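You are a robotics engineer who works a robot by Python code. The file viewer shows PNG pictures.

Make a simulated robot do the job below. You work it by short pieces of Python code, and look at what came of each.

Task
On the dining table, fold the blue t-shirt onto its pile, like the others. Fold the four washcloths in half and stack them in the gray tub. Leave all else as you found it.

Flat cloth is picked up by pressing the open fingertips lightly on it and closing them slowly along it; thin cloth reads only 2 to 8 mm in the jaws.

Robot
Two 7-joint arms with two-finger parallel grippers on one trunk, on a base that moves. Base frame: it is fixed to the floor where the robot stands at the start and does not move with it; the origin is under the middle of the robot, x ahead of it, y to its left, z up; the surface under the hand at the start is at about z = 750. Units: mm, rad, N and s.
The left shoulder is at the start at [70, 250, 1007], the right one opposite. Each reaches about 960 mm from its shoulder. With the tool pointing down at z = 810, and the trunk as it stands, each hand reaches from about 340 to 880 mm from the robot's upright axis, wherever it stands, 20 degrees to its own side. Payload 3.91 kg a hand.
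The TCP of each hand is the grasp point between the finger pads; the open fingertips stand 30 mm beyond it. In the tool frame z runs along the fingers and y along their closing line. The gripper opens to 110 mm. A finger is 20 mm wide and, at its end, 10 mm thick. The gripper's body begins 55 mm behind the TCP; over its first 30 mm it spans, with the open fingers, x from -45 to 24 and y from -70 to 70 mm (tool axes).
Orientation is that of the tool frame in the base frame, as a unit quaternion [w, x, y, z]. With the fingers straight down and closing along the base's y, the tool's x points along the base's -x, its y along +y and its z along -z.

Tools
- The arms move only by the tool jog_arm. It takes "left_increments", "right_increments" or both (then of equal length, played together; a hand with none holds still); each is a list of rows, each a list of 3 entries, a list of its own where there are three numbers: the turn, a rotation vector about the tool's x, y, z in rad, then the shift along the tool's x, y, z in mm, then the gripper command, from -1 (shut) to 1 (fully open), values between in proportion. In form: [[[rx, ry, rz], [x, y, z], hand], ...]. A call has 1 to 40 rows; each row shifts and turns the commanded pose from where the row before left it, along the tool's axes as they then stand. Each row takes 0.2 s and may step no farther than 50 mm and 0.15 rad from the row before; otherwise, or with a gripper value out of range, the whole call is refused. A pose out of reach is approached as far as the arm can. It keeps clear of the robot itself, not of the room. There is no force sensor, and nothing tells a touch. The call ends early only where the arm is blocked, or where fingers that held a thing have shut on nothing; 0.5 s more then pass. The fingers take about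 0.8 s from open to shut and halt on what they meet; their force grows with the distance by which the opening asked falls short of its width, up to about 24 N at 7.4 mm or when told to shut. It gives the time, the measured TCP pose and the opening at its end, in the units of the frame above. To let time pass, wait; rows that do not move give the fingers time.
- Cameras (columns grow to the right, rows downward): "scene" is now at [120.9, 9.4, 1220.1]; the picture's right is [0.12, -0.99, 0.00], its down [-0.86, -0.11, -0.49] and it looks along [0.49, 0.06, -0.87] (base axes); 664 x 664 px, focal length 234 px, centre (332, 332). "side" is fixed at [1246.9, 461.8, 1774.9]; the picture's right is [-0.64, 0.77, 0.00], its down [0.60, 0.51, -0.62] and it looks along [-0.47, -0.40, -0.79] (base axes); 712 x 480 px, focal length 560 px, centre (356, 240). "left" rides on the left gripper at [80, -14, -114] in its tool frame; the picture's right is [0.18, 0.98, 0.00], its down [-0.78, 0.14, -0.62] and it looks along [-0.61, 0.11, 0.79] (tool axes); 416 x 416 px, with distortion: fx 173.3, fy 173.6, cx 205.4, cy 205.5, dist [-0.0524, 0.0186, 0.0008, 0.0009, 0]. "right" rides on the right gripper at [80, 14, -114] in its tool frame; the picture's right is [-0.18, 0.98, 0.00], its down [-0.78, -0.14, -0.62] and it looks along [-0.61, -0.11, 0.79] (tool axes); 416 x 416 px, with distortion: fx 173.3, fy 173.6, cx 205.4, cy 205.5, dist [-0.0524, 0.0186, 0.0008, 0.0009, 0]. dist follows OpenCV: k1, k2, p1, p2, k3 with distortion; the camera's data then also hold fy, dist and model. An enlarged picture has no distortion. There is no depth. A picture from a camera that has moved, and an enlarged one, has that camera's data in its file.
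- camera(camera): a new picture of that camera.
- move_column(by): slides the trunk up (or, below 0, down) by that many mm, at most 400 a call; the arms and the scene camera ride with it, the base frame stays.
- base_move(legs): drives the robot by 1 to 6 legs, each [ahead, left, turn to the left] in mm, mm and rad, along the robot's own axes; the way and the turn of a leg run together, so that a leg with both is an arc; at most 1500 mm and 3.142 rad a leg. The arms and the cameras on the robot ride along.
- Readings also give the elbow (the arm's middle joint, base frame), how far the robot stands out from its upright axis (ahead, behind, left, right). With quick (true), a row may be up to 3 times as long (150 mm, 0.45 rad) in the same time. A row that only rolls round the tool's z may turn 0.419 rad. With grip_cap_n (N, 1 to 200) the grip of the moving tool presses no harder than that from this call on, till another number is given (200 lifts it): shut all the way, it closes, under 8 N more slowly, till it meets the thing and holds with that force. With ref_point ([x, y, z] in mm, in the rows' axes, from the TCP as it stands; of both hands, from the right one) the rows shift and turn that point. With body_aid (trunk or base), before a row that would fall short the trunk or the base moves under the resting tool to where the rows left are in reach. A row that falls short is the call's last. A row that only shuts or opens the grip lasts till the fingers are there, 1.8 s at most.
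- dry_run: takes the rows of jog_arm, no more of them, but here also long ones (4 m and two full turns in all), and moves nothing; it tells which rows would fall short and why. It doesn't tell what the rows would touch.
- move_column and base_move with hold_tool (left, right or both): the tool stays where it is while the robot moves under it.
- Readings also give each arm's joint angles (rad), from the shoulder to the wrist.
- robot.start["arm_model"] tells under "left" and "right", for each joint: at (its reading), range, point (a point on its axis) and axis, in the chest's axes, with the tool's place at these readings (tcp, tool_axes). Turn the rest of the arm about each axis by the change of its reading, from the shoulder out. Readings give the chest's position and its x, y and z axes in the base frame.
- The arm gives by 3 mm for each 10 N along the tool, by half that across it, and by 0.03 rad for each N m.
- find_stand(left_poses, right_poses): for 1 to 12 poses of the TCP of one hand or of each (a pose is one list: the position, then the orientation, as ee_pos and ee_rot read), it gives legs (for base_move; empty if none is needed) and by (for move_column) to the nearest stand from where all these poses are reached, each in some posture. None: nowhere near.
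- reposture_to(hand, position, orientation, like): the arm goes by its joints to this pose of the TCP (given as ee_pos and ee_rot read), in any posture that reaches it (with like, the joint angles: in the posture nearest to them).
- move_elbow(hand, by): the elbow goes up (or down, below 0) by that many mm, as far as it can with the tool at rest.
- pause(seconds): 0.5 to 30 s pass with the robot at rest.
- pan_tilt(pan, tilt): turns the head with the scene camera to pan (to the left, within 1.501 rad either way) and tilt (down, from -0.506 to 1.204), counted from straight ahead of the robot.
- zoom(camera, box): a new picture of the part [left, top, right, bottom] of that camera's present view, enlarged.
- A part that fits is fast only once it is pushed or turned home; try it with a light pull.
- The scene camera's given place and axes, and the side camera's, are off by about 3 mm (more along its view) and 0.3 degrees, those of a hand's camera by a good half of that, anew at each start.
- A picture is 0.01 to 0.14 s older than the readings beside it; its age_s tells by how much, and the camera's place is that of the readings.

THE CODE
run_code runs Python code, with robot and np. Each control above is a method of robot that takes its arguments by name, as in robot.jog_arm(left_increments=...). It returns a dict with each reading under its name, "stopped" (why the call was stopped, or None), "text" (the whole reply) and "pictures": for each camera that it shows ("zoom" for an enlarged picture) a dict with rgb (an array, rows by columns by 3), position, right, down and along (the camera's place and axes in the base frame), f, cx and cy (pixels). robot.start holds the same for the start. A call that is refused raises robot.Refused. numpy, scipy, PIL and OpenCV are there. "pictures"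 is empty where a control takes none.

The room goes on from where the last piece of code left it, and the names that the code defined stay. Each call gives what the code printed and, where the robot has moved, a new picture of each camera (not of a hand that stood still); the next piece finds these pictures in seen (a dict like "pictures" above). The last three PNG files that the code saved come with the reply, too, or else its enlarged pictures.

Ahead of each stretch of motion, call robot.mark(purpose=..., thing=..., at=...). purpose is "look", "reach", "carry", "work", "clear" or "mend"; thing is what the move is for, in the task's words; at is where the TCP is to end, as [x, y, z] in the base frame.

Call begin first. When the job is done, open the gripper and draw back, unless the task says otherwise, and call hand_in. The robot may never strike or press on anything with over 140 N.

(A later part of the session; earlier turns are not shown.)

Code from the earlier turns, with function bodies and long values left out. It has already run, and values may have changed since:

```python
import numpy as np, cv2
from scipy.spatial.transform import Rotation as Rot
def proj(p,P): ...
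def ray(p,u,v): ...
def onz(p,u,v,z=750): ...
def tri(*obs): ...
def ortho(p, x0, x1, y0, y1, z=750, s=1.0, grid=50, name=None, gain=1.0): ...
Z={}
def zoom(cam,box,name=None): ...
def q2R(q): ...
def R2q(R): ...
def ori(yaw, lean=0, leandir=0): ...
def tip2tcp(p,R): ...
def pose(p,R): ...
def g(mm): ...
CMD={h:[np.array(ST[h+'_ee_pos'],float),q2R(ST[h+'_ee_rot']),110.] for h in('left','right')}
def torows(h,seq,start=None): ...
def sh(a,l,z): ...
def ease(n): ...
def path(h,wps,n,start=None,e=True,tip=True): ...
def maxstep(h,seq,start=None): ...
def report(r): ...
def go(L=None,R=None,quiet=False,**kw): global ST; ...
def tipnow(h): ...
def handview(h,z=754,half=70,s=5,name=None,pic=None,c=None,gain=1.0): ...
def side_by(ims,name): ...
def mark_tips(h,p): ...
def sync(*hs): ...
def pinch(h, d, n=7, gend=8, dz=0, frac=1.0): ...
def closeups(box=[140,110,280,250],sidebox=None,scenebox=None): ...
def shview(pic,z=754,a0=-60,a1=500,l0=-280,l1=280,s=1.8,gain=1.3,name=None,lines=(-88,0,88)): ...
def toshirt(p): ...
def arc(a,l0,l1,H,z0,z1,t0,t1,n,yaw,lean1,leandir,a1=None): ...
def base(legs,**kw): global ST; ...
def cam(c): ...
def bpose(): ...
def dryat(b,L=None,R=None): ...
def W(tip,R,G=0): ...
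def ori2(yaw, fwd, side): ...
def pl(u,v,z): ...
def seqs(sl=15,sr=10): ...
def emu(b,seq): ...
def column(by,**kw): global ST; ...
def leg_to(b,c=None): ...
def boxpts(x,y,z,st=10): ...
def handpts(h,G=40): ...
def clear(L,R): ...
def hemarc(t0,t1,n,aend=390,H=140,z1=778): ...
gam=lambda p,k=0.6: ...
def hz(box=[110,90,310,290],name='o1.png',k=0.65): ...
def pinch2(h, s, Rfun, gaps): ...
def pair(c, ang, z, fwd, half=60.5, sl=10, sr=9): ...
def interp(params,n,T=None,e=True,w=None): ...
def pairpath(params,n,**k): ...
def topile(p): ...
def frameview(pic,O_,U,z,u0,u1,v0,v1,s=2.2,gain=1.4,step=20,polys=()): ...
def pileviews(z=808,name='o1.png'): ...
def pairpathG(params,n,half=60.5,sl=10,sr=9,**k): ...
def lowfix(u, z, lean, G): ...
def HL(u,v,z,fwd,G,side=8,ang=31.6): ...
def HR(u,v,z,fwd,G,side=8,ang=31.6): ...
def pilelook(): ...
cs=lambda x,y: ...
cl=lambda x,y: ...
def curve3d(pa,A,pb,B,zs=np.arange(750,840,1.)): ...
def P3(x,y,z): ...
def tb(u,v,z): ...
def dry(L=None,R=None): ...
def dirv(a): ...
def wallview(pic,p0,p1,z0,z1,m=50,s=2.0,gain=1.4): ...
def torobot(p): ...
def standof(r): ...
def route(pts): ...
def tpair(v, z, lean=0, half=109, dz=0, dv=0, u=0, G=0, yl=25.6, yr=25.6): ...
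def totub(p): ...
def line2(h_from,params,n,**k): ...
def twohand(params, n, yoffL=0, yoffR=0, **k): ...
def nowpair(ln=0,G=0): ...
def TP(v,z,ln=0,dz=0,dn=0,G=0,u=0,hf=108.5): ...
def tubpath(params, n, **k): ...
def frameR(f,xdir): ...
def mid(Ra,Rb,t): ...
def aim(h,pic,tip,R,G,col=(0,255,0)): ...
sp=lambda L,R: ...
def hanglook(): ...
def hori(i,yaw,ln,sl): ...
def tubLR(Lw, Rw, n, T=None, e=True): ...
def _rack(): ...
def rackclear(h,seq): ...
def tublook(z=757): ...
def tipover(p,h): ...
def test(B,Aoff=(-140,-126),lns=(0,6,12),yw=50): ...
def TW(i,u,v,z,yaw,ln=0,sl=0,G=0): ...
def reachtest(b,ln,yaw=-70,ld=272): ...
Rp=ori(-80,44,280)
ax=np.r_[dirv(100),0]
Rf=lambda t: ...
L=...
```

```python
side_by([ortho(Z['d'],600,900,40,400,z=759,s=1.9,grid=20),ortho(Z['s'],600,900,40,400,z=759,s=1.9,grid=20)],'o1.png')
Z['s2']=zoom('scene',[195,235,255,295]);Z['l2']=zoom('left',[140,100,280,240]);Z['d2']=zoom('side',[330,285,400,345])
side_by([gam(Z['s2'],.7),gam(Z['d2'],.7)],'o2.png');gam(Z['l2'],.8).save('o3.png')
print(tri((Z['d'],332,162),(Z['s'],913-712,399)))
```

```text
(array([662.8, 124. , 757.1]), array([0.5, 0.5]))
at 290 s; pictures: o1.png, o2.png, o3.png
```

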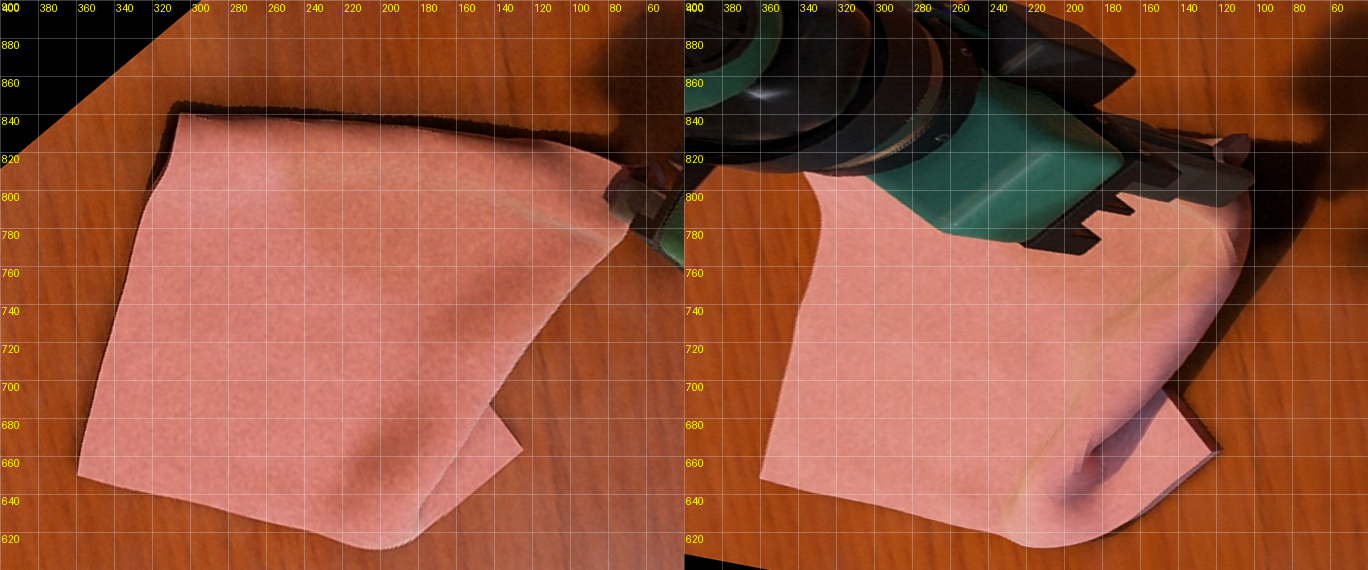

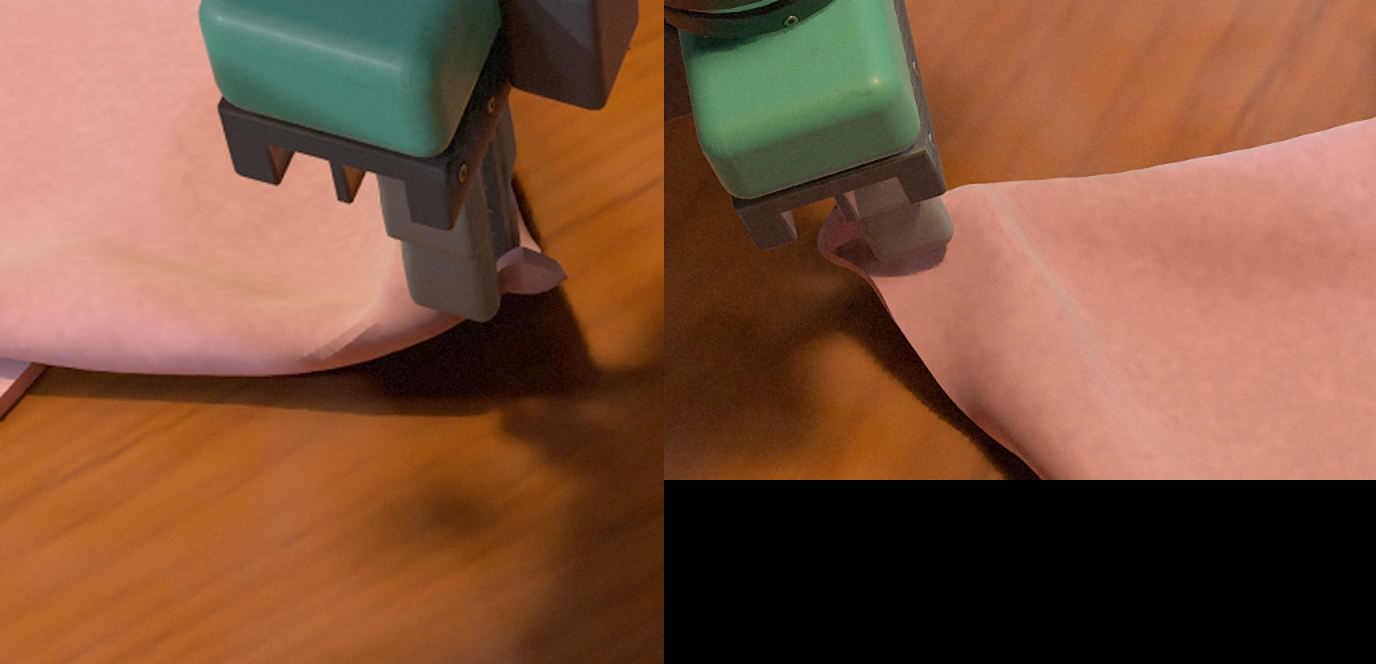

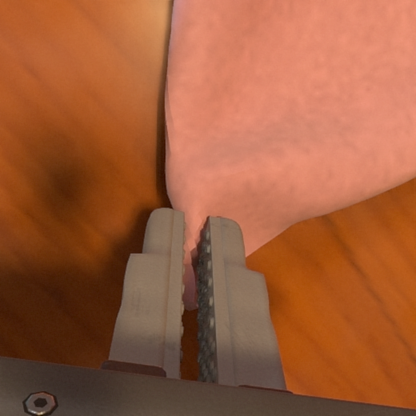

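```python
L=path('left',[((850,20,778),ori(-33,9,320),0),((880,-14,764),ori(-30,4,325),0)],8)
print(clear(L,[CMD['right']]),dry(L)['text'])
for P in [(880,0),(865,10),(850,20),(835,25)]:
  for yw,ln,ld in [(-30,0,0),(-30,8,-30),(-15,6,-60)]:
    Rq=ori(yw-180,ln,ld)
    S=path('right',[((930,-50,880),ori(yw-170,ln,ld),33),((*P,800),Rq,33),((*P,749),Rq,33)],12)
    Lq=path('left',[((700,20,800),ori(37),0)],12)
    Lq=Lq[5::2]+[Lq[-1]]*8
    print(P,yw,ln,robot.dry_run(right_increments=torows('right',S),left_increments=torows('left',Lq))['text'][:130])
```

```text
every row is in reach
[78, 67, 55, 42, 30, 22, 16, 12] every row is in reach
(880, 0) -30 0 every row is in reach
(880, 0) -30 8 every row is in reach
(880, 0) -15 6 every row is in reach
(865, 10) -30 0 every row is in reach
(865, 10) -30 8 every row is in reach
(865, 10) -15 6 every row is in reach
(850, 20) -30 0 every row is in reach
(850, 20) -30 8 every row is in reach
(850, 20) -15 6 every row is in reach
(835, 25) -30 0 right hand would fall short: row 10, 11, 12 (row 10: joint 2 at its end (1 is at the shoulder); short by 22.0 mm and 0.017 rad; no
(835, 25) -30 8 every row is in reach
(835, 25) -15 6 every row is in reach
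at 290 s; pictures: scene, side
```

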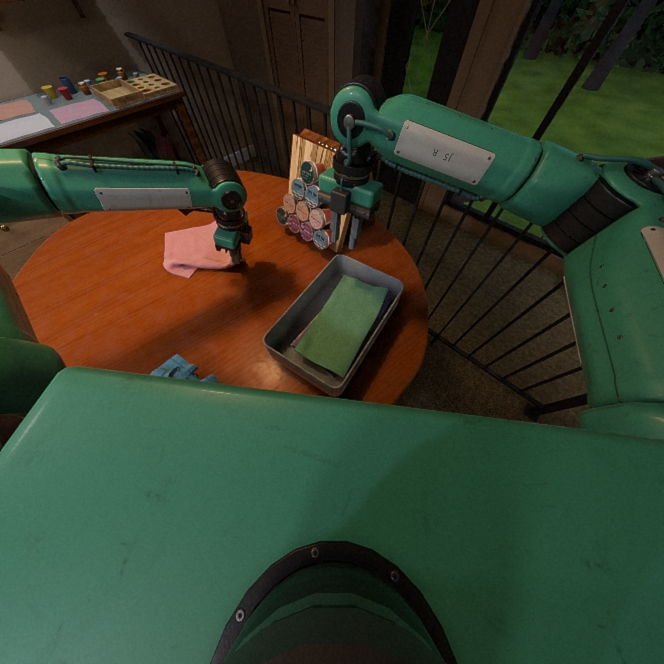

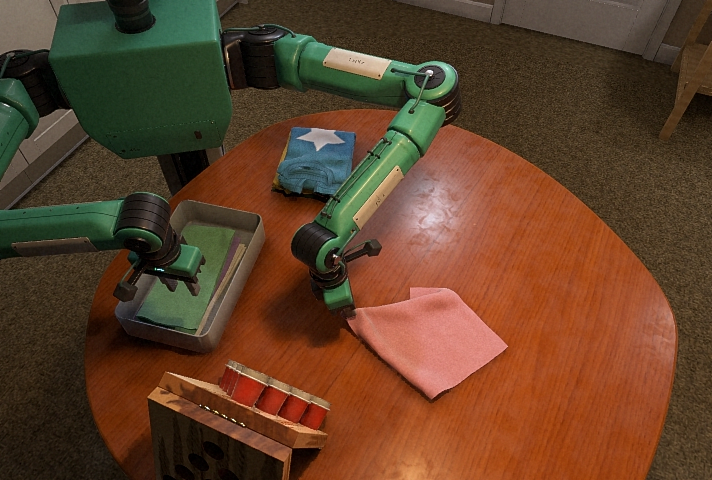

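```python
Rq=ori(-33,7,320)
L1=path('left',[((833,32,779),ori(-35,11,315),0),((858,-4,763),Rq,0)],6)
robot.mark(purpose='carry',thing='pink washcloth',at=[float(v) for v in L1[-1][0]])
print(clear(L1,[CMD['right']]))
r=go(L1)
L2=path('left',[((858,-4,765),Rq,34)],3,e=False)
L3=path('left',[((852,0,800),ori(-30,5,320),35),((790,35,822),ori(5),35),((717,61,803),ori(37),35)],11,start=L2[-1])
L=L2+L3
print(clear(L,[CMD['right']]),dry(L)['text'])
robot.mark(purpose='reach',thing='pink washcloth',at=[float(v) for v in L[-1][0]])
r=go(L)
Z['l']=zoom('left',[130,90,290,250]);Z['d']=zoom('side',[280,230,440,390]);Z['s']=zoom('scene',[200,235,290,325])
side_by([gam(Z['d'],.7),gam(Z['s'],.7)],'o2.png')
side_by([handview('left',z=754,pic=Z['l']),gam(Z['l'],.7)],'o1.png')
```

```text
[77, 64, 50, 39, 29, 25]
left tip [857.3  -4.4 762.7] err [-0.7 -0.3 -0.3] roterr [-0.2 -0.1 -0.3] gap 6.2 q [1.717, 0.784, -1.953, 1.878, 1.525, -1.379, -0.387] elb [524.0, 18.1, 1091.9]
right tip [1019.2 -138.4  905.3] err [-0.1 -0.3 -0.5] roterr [0. 0. 0.] gap 33.5 q [1.587, 0.239, -1.408, 1.569, -1.456, 1.714, 1.773] elb [1244.1, -434.1, 1065.0]
t 291.5 stopped None base [698.8, -590.6, 0.897] chest [701.7, -586.8, 1055.2]
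every row is in reach
[24, 24, 24, 24, 33, 44, 65, 90, 115, 130, 138, 149, 161, 171] every row is in reach
Traceback (most recent call last):
  File "code129", line 11, in <module>
    r=go(L)
  File "code9", line 29, in go
    r=robot.jog_arm(**kw); ST=r
Refused: row 9 steps farther than a row can; nothing moved
at 292 s; pictures: scene, left, side
```

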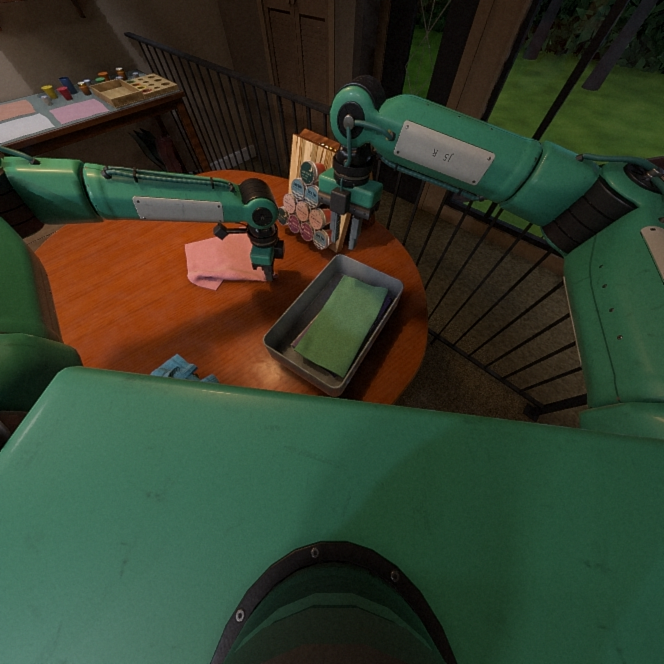

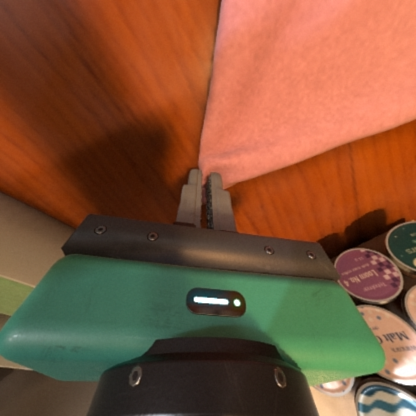

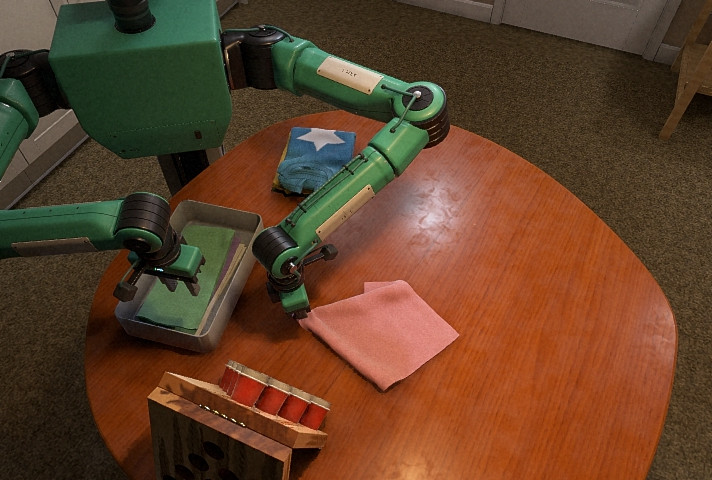

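```python
Z['d']=zoom('side',[280,230,440,390]);Z['s']=zoom('scene',[180,225,290,335])
side_by([ortho(Z['d'],660,900,-40,200,z=758,s=2.8,grid=20),ortho(Z['s'],660,900,-40,200,z=758,s=2.8,grid=20)],'o1.png')
```

```text
at 292 s; pictures: o1.png
```

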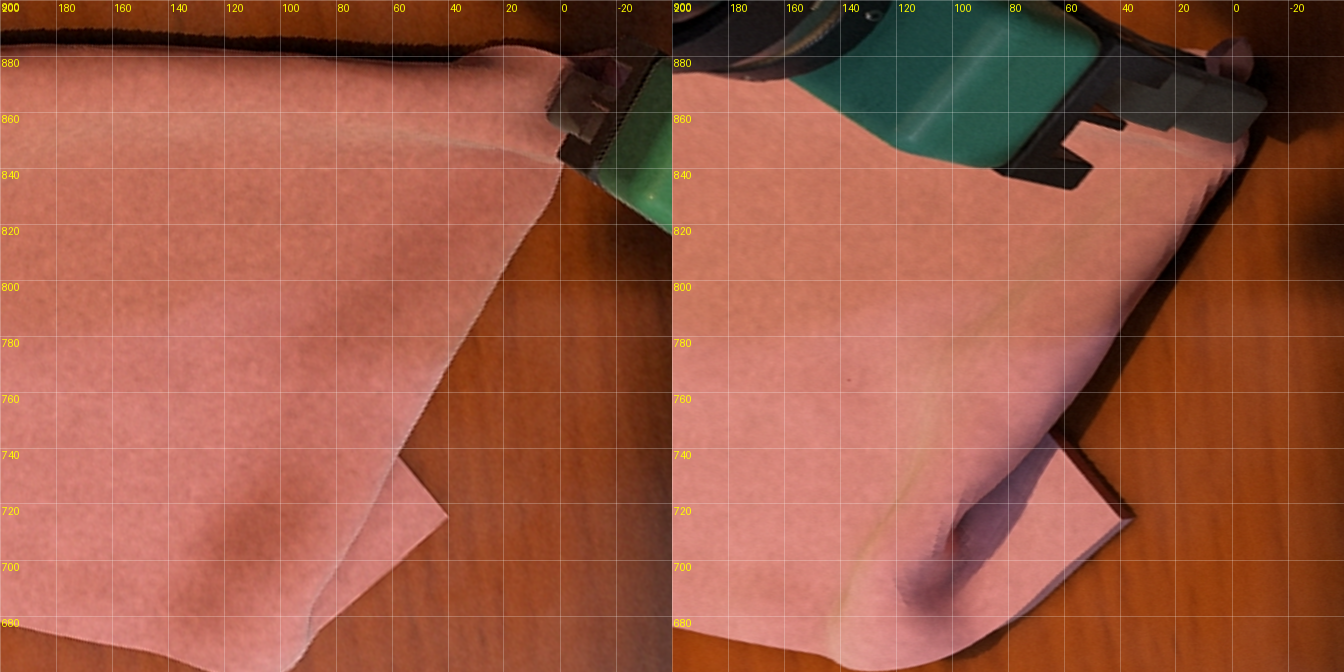

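```python
c=np.array([710,40])+13*dirv(41)+12.5*dirv(131)
L2=path('left',[((858,-4,765),Rq,32)],3,e=False)
L3=path('left',[((851,0,800),ori(-28,5,320),32),((785,30,822),ori(8),32),((*c,800),ori(41),32)],14,start=L2[-1])
L=L2+L3
print(c,maxstep('left',L),dry(L)['text'])
robot.mark(purpose='reach',thing='pink washcloth',at=[float(v) for v in L[-1][0]])
r=go(L)
Z['l']=zoom('left',[130,90,290,250]);Z['d']=zoom('side',[270,260,390,380]);Z['s']=zoom('scene',[235,245,295,305])
side_by([gam(Z['d'],.7),gam(Z['s'],.7)],'o2.png')
side_by([handview('left',z=754,pic=Z['l']),gam(Z['l'],.7)],'o1.png')
```

```text
every row is in reach
[711.61048668  57.96263713] (np.float64(17.12021322832668), np.float64(0.12357323219554245)) every row is in reach
left tip [710.6  57.4 798.9] err [-1.1 -0.5 -1.1] roterr [-0.2 -0.2 -0.1] gap 32.2 q [1.81, 1.229, -1.944, 1.958, 1.588, -1.4, 0.532] elb [354.0, -31.0, 1082.9]
right tip [1019.4 -138.5  905.3] err [ 0.1 -0.4 -0.5] roterr [0. 0. 0.] gap 33.5 q [1.588, 0.241, -1.407, 1.569, -1.454, 1.714, 1.772] elb [1244.0, -435.2, 1064.1]
t 300.6 stopped None base [698.8, -590.6, 0.897] chest [701.2, -586.8, 1053.8]
at 301 s; pictures: scene, left, side, o2.png, o1.png
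```

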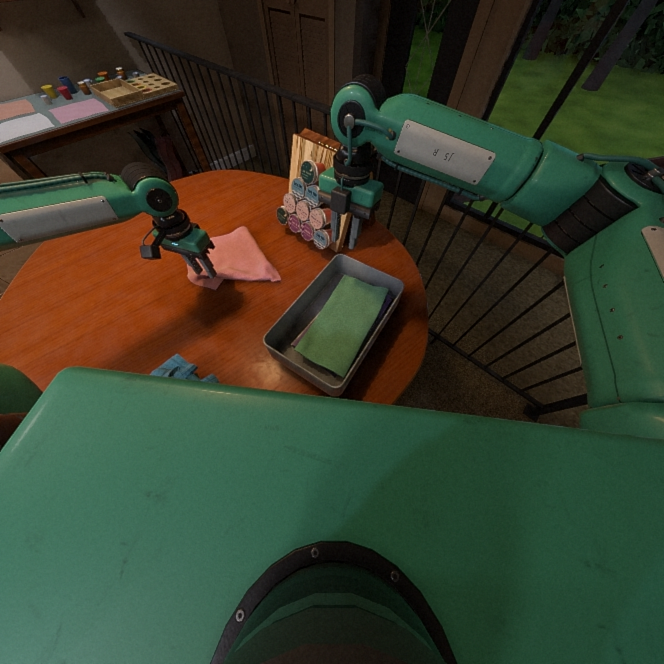

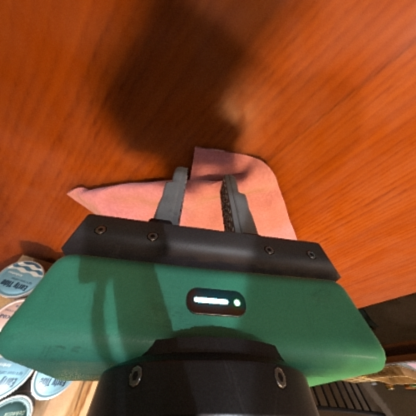

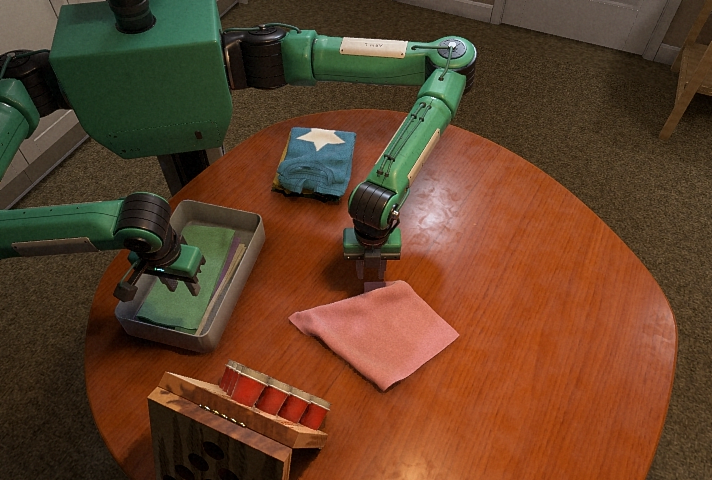

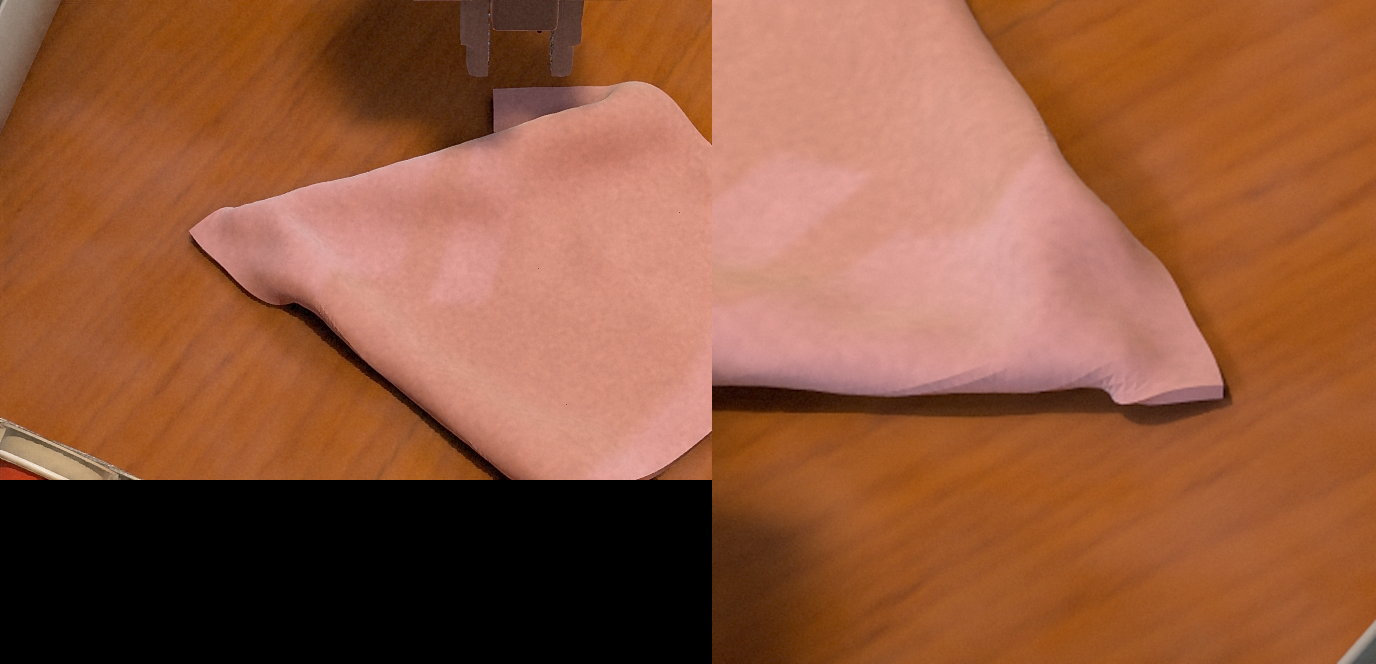

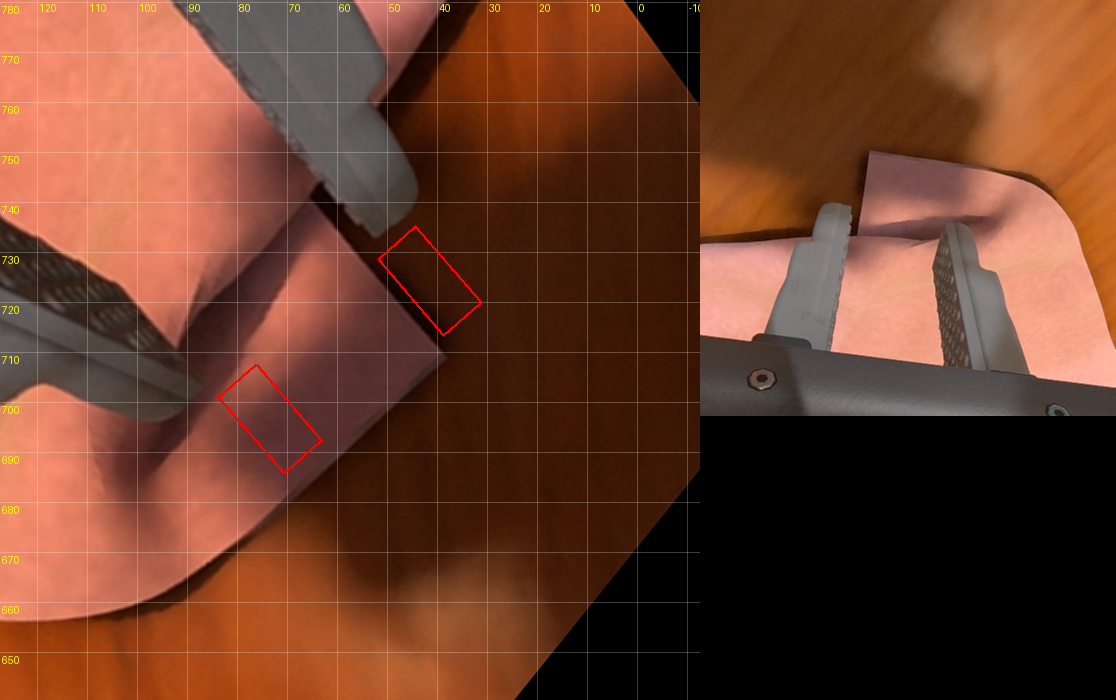

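```python
print(tri((Z['d'],190,232),(Z['s'],1223-712,386)),tri((Z['d'],215,209),(Z['s'],1120-712,398)),tri((Z['d'],270,303),(Z['s'],1145-712,250)))
side_by([ortho(Z['d'],810,910,-50,50,z=760,s=6,grid=10),ortho(Z['s'],810,910,-50,50,z=760,s=6,grid=10)],'o1.png')
```

```text
(array([885.6, -23.7, 758.7]), array([0.5, 0.5])) (array([864.5, -20. , 763. ]), array([5., 5.])) (array([888.7,  34.7, 755.2]), array([0.3, 0.3]))
at 301 s; pictures: o1.png
```

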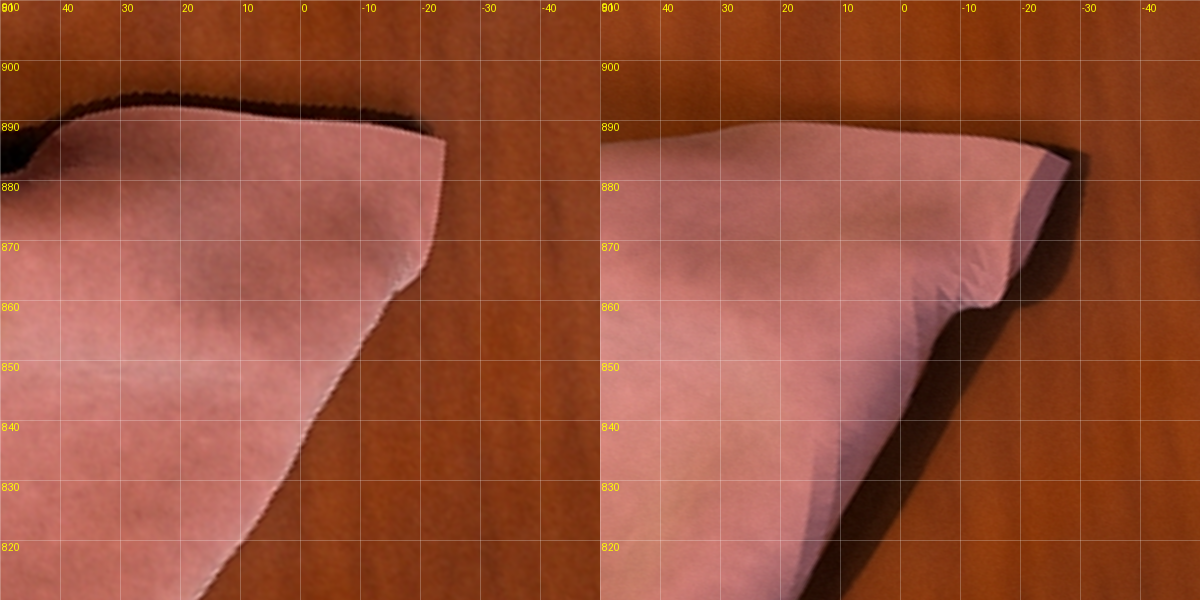

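```python
Rr=ori(-8-180,3,-98)
R=path('right',[((945,-70,885),ori(8-180),33),((880,-12,825),ori(-6-180,3,-98),33),((874,-8,788),Rr,33)],11)
L=[tuple(CMD['left'])]*3+path('left',[((712,58.5,775),ori(41),32),((712,58.5,749.2),ori(41),32)],8)
print(clear(L,R),rackclear('right',R),maxstep('right',R),dry(L,R)['text'])
robot.mark(purpose='reach',thing='pink washcloth',at=[float(v) for v in R[-1][0]])
r=go(L,R)
Z['l']=zoom('left',[140,110,280,250]);Z['r']=zoom('right',[130,90,290,250])
side_by([handview('right',z=755,pic=Z['r']),gam(Z['r'],.7)],'o1.png');gam(Z['l'],.7).save('o2.png')
```

```text
every row is in reach
[163, 147, 128, 106, 87, 70, 44, 25, 13, 8, 7] 98 (np.float64(30.322083014867445), np.float64(0.08578688751827228)) every row is in reach
left tip [711.8  58.7 751.4] err [-0.2  0.1  2.2] roterr [ 0.1  0.  -0. ] gap 32.2 q [1.74, 1.201, -1.998, 1.932, 1.527, -1.299, 0.548] elb [364.0, -25.1, 1075.0]
right tip [873.4  -9.1 786.6] err [-0.6 -0.9 -1.4] roterr [-0.2  0.1  0.2] gap 33.5 q [1.489, -0.241, -1.592, 1.115, -1.677, 1.497, 2.389] elb [1089.1, -323.0, 1023.9]
t 303.3 stopped None base [698.8, -590.6, 0.897] chest [700.4, -587.2, 1055.3]
at 303 s; pictures: scene, right, left, side, o1.png, o2.png
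```

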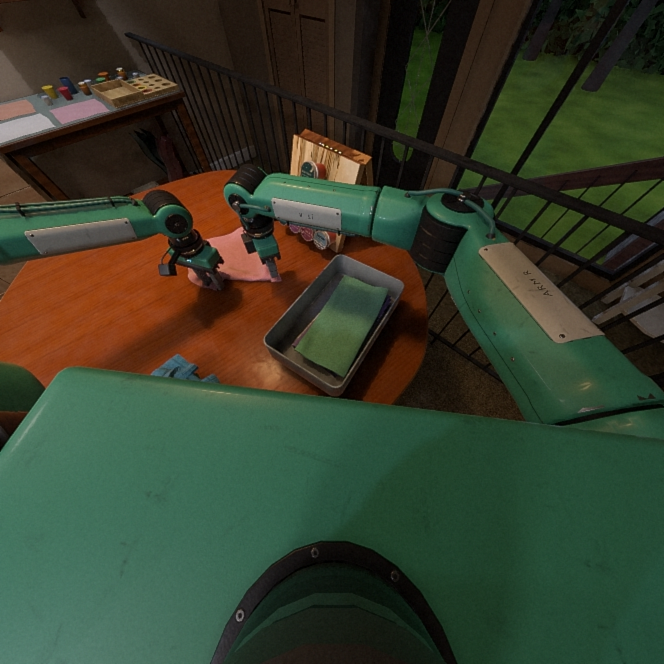

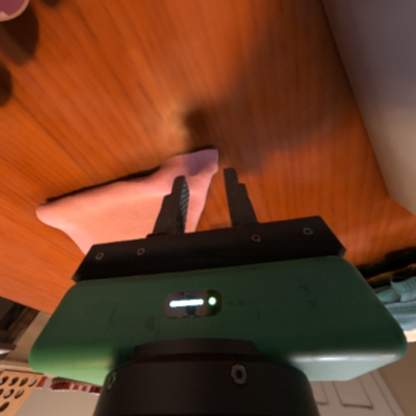

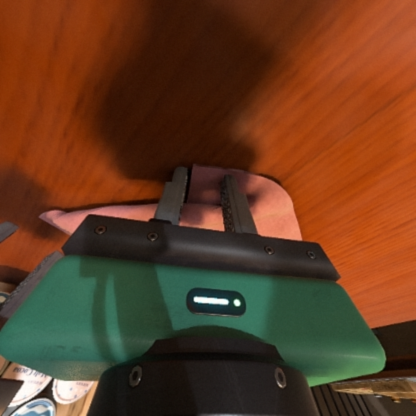

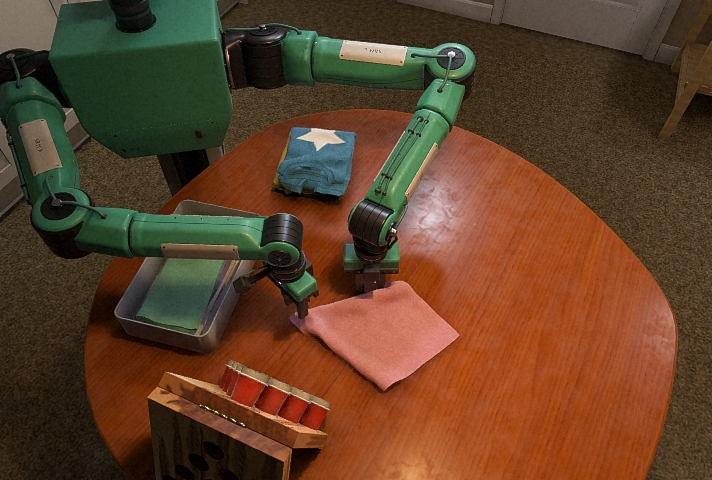

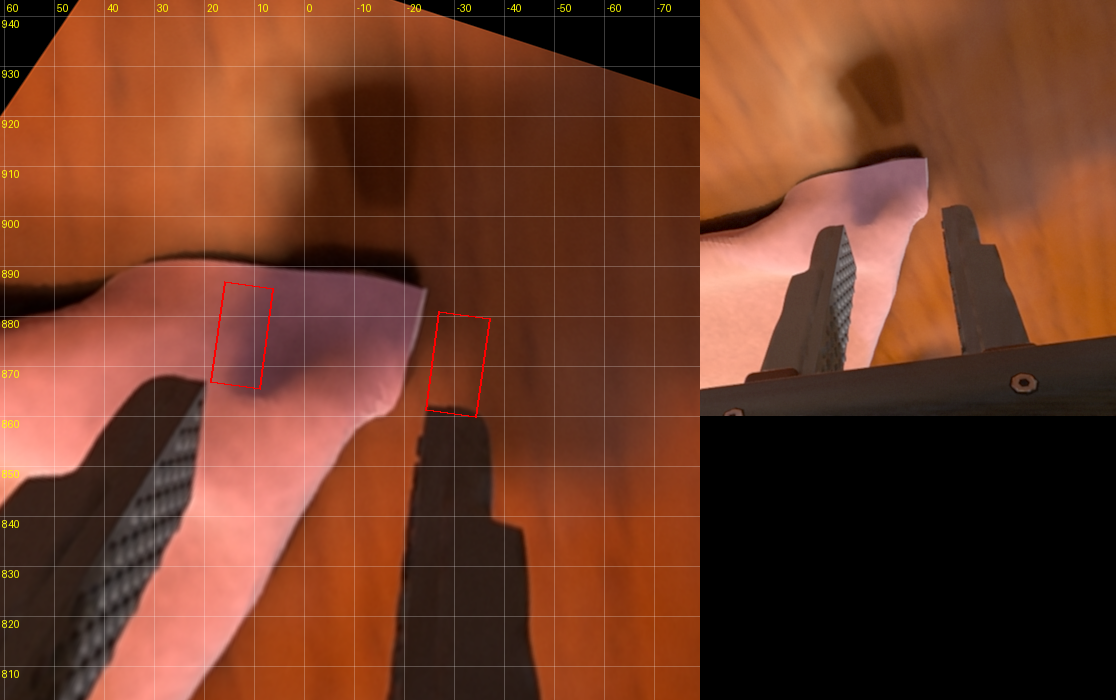

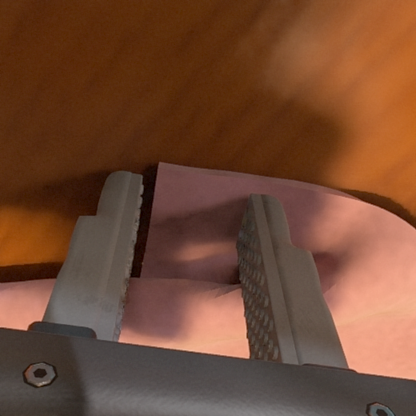

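```python
L=pinch('left',dirv(131),n=5,gend=6)
R=path('right',[((874,-7.5,770),Rr,33),((873.5,-7,748.3),Rr,33)],6)
print(clear(L,R),dry(L,R)['text'])
robot.mark(purpose='reach',thing='pink washcloth',at=[float(v) for v in R[-1][0]])
r=go(L,R)
Z['l']=zoom('left',[140,110,280,250]);Z['r']=zoom('right',[140,110,280,250]);Z['s']=zoom('scene',[180,225,300,315])
side_by([gam(Z['l'],.7),gam(Z['r'],.7)],'o1.png');gam(Z['s'],.7).save('o2.png')
```

```text
every row is in reach
[8, 10, 12, 14, 15, 15] every row is in reach
left tip [704.8  67.7 751.5] err [ 1.3 -0.5  2.3] roterr [-0.1 -0.  -0.3] gap 5.6 q [1.737, 1.215, -1.993, 1.909, 1.536, -1.299, 0.504] elb [360.0, -28.0, 1072.9]
right tip [872.6  -8.3 750.2] err [-0.9 -1.2  1.9] roterr [-0.1  0.1  0.2] gap 33.5 q [1.44, -0.25, -1.63, 1.089, -1.709, 1.449, 2.381] elb [1083.8, -324.1, 1005.1]
t 304.9 stopped None base [698.8, -590.6, 0.897] chest [700.7, -587.8, 1055.5]
at 305 s; pictures: scene, right, left, side, o1.png, o2.png
```

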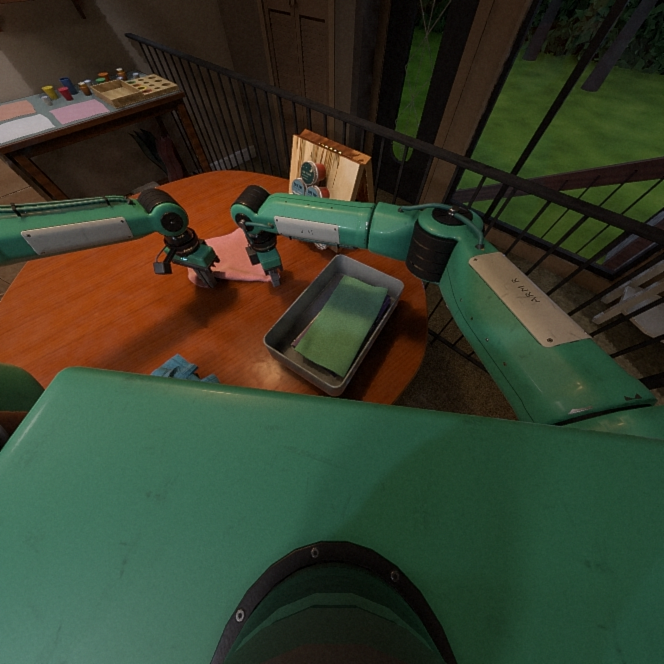

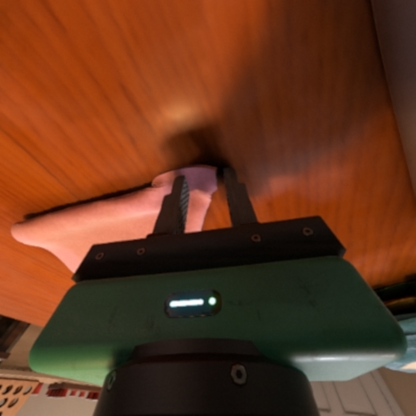

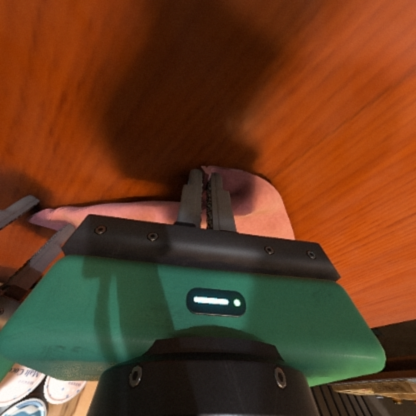

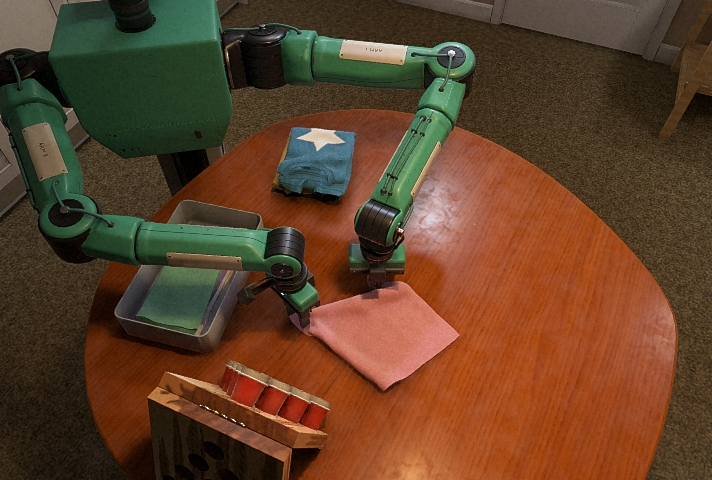

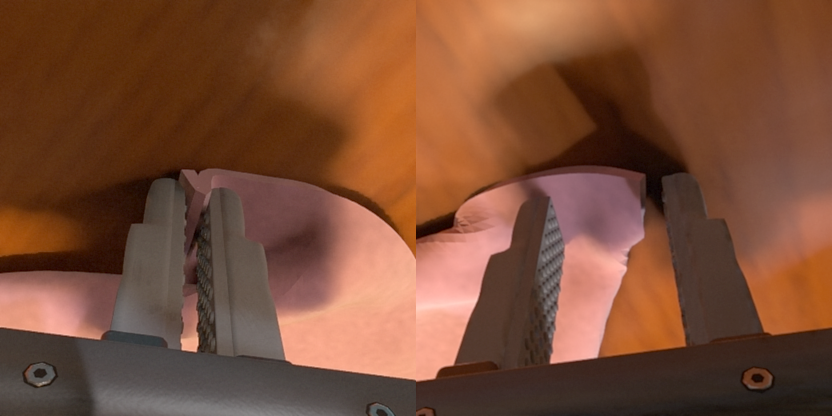

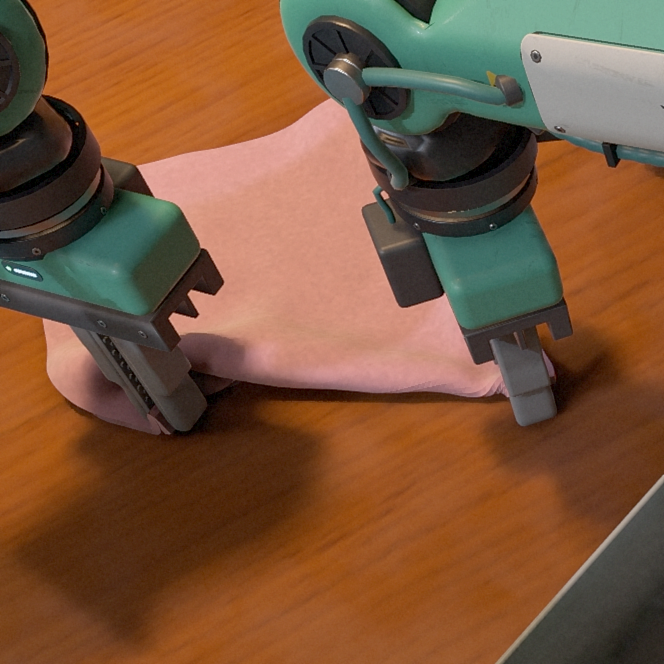

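```python
R=pinch('right',dirv(82),n=5,gend=6,dz=-0.5)
robot.mark(purpose='reach',thing='pink washcloth',at=[float(v) for v in R[-1][0]])
r=go(None,R)
Z['l']=zoom('left',[170,140,240,210]);Z['r']=zoom('right',[170,140,240,210]);Z['s']=zoom('scene',[190,255,290,305])
side_by([gam(Z['l'],.6),gam(Z['r'],.6)],'o1.png');gam(Z['s'],.7).save('o2.png')
```

```text
left tip [704.5  67.7 751.6] err [ 1.  -0.5  2.4] roterr [-0.1 -0.  -0.3] gap 5.6 q [1.737, 1.215, -1.993, 1.908, 1.536, -1.299, 0.504] elb [359.9, -26.9, 1073.0]
right tip [874.1   5.4 750.7] err [-1.1 -1.   2.9] roterr [0.  0.3 0.3] gap 6.8 q [1.438, -0.281, -1.627, 1.014, -1.703, 1.447, 2.334] elb [1073.1, -318.9, 1005.0]
t 306.3 stopped None base [698.8, -590.6, 0.897] chest [700.3, -588.1, 1055.4]
at 306 s; pictures: scene, right, side, o1.png, o2.png
```

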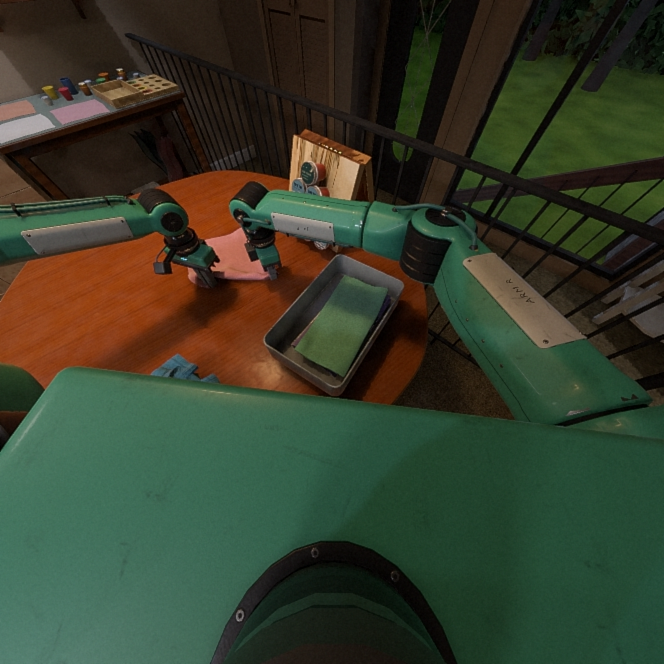

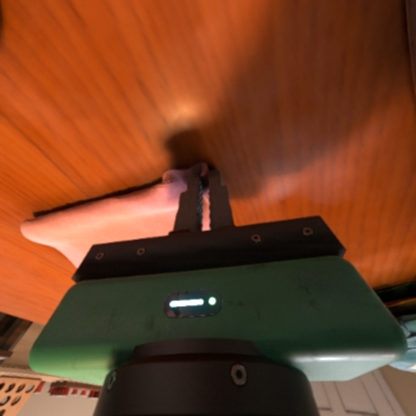

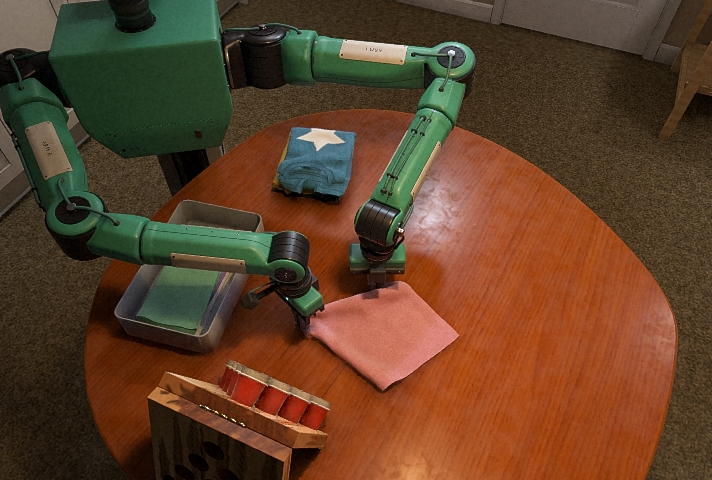

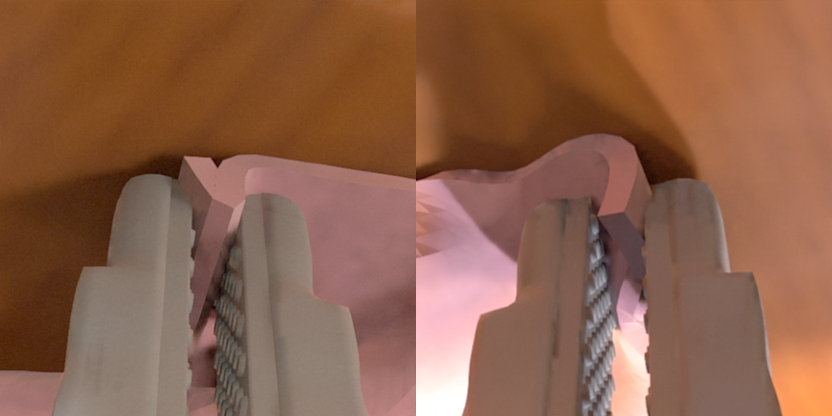

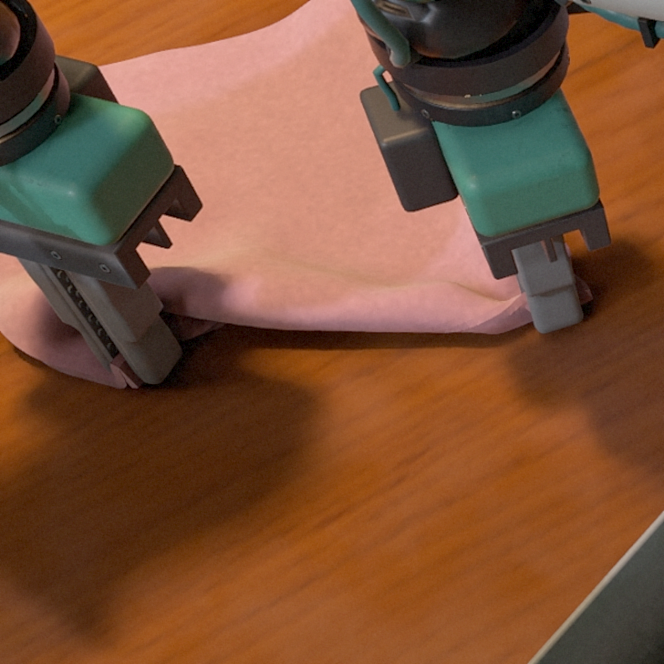

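```python
print(totub(tipnow('left')[0]),totub(tipnow('right')[0]))
T=[1,2.4,4]
Lw=[TW(0,-100,352,785,33),TW(0,-126,265,868,20),TW(0,-118,170,952,25.6)]
Rw=[TW(1,50,240,785,-4),TW(1,75,205,868,10,0,2),TW(1,98,170,952,25.6,0,4)]
L=path('left',[w+(t,) for w,t in zip(Lw,T)],16);R=path('right',[w+(t,) for w,t in zip(Rw,T)],16)
print(sp(L,R),clear(L,R),rackclear('right',R),maxstep('right',R),maxstep('left',L),dry(L,R)['text'])
```

```text
[-83.8 377.  751.6] [ 42.2 247.4 750.7]
every row is in reach
[183, 183, 184, 186, 187, 190, 195, 202, 208, 212, 215, 217, 217, 217, 216, 215] [17, 20, 24, 29, 39, 52, 63, 70, 78, 84, 88, 90, 92, 92, 93, 93] 85 (np.float64(22.95362695654323), np.float64(0.05492036629746114)) (np.float64(30.382360605120592), np.float64(0.05048744704255369)) every row is in reach
at 306 s; pictures: scene, side
```

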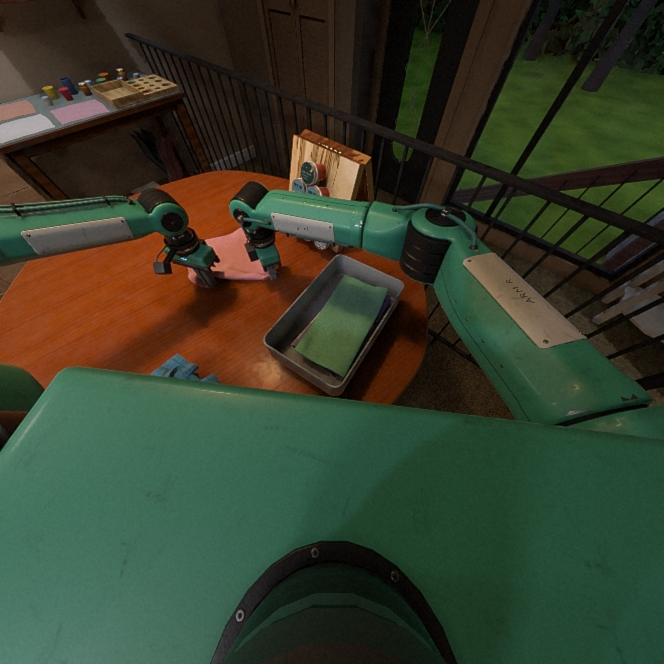

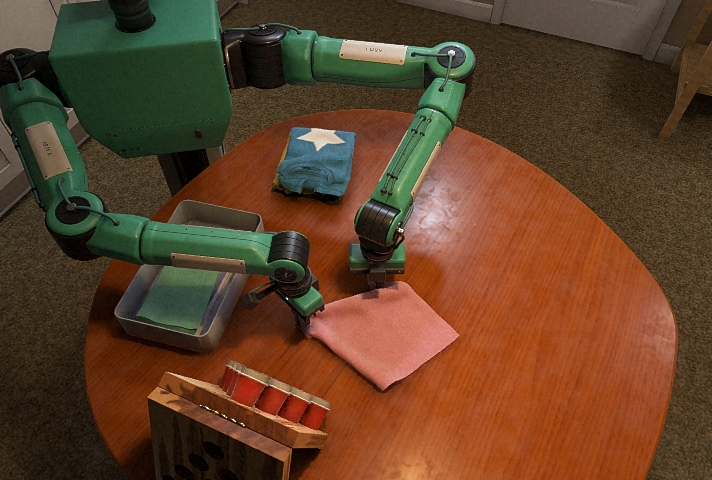

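```python
robot.mark(purpose='carry',thing='pink washcloth',at=[float(v) for v in L[-1][0]+[0,0,140]])
r=go(L,R)
if not r['stopped'] and r['left_finger_gap']>1.5 and r['right_finger_gap']>1.5:
    r=column(140)
Z['d']=zoom('side',[130,110,390,370]);Z['s']=zoom('scene',[200,170,400,370]);side_by([gam(Z['d'],.7),gam(Z['s'],.7)],'o2.png');hz(box=[110,60,310,260])
```

```text
left tip [ 762.5 -134.   951.8] err [-0.5 -0.3 -0.2] roterr [-0.   0.1 -0.3] gap 5.6 q [2.08, 1.035, -1.749, 2.328, 1.936, -1.59, 0.822] elb [410.9, -18.9, 1160.1]
right tip [958.3 -40.5 950.6] err [ 0.4  0.1 -1.4] roterr [-0.5  0.   0.1] gap 5.0 q [1.686, -0.073, -1.41, 1.152, -1.456, 1.751, 1.698] elb [1148.2, -355.0, 1104.0]
t 310.0 stopped None base [698.8, -590.6, 0.897] chest [701.2, -586.9, 1055.1]
left tip [ 762.6 -133.2 1091.3] err [0. 0. 0.] roterr [0. 0. 0.] gap 5.6 q [2.091, 1.035, -1.759, 2.328, 1.936, -1.583, 0.819] elb [410.0, -20.1, 1302.1]
right tip [ 958.4  -39.8 1090. ] err [0. 0. 0.] roterr [0. 0. 0.] gap 5.0 q [1.681, -0.073, -1.407, 1.155, -1.461, 1.752, 1.7] elb [1148.0, -355.0, 1243.1]
t 312.2 stopped None base [698.8, -590.6, 0.897] chest [701.3, -585.8, 1195.3]
at 313 s; pictures: scene, right, left, side, o2.png, o1.png
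```

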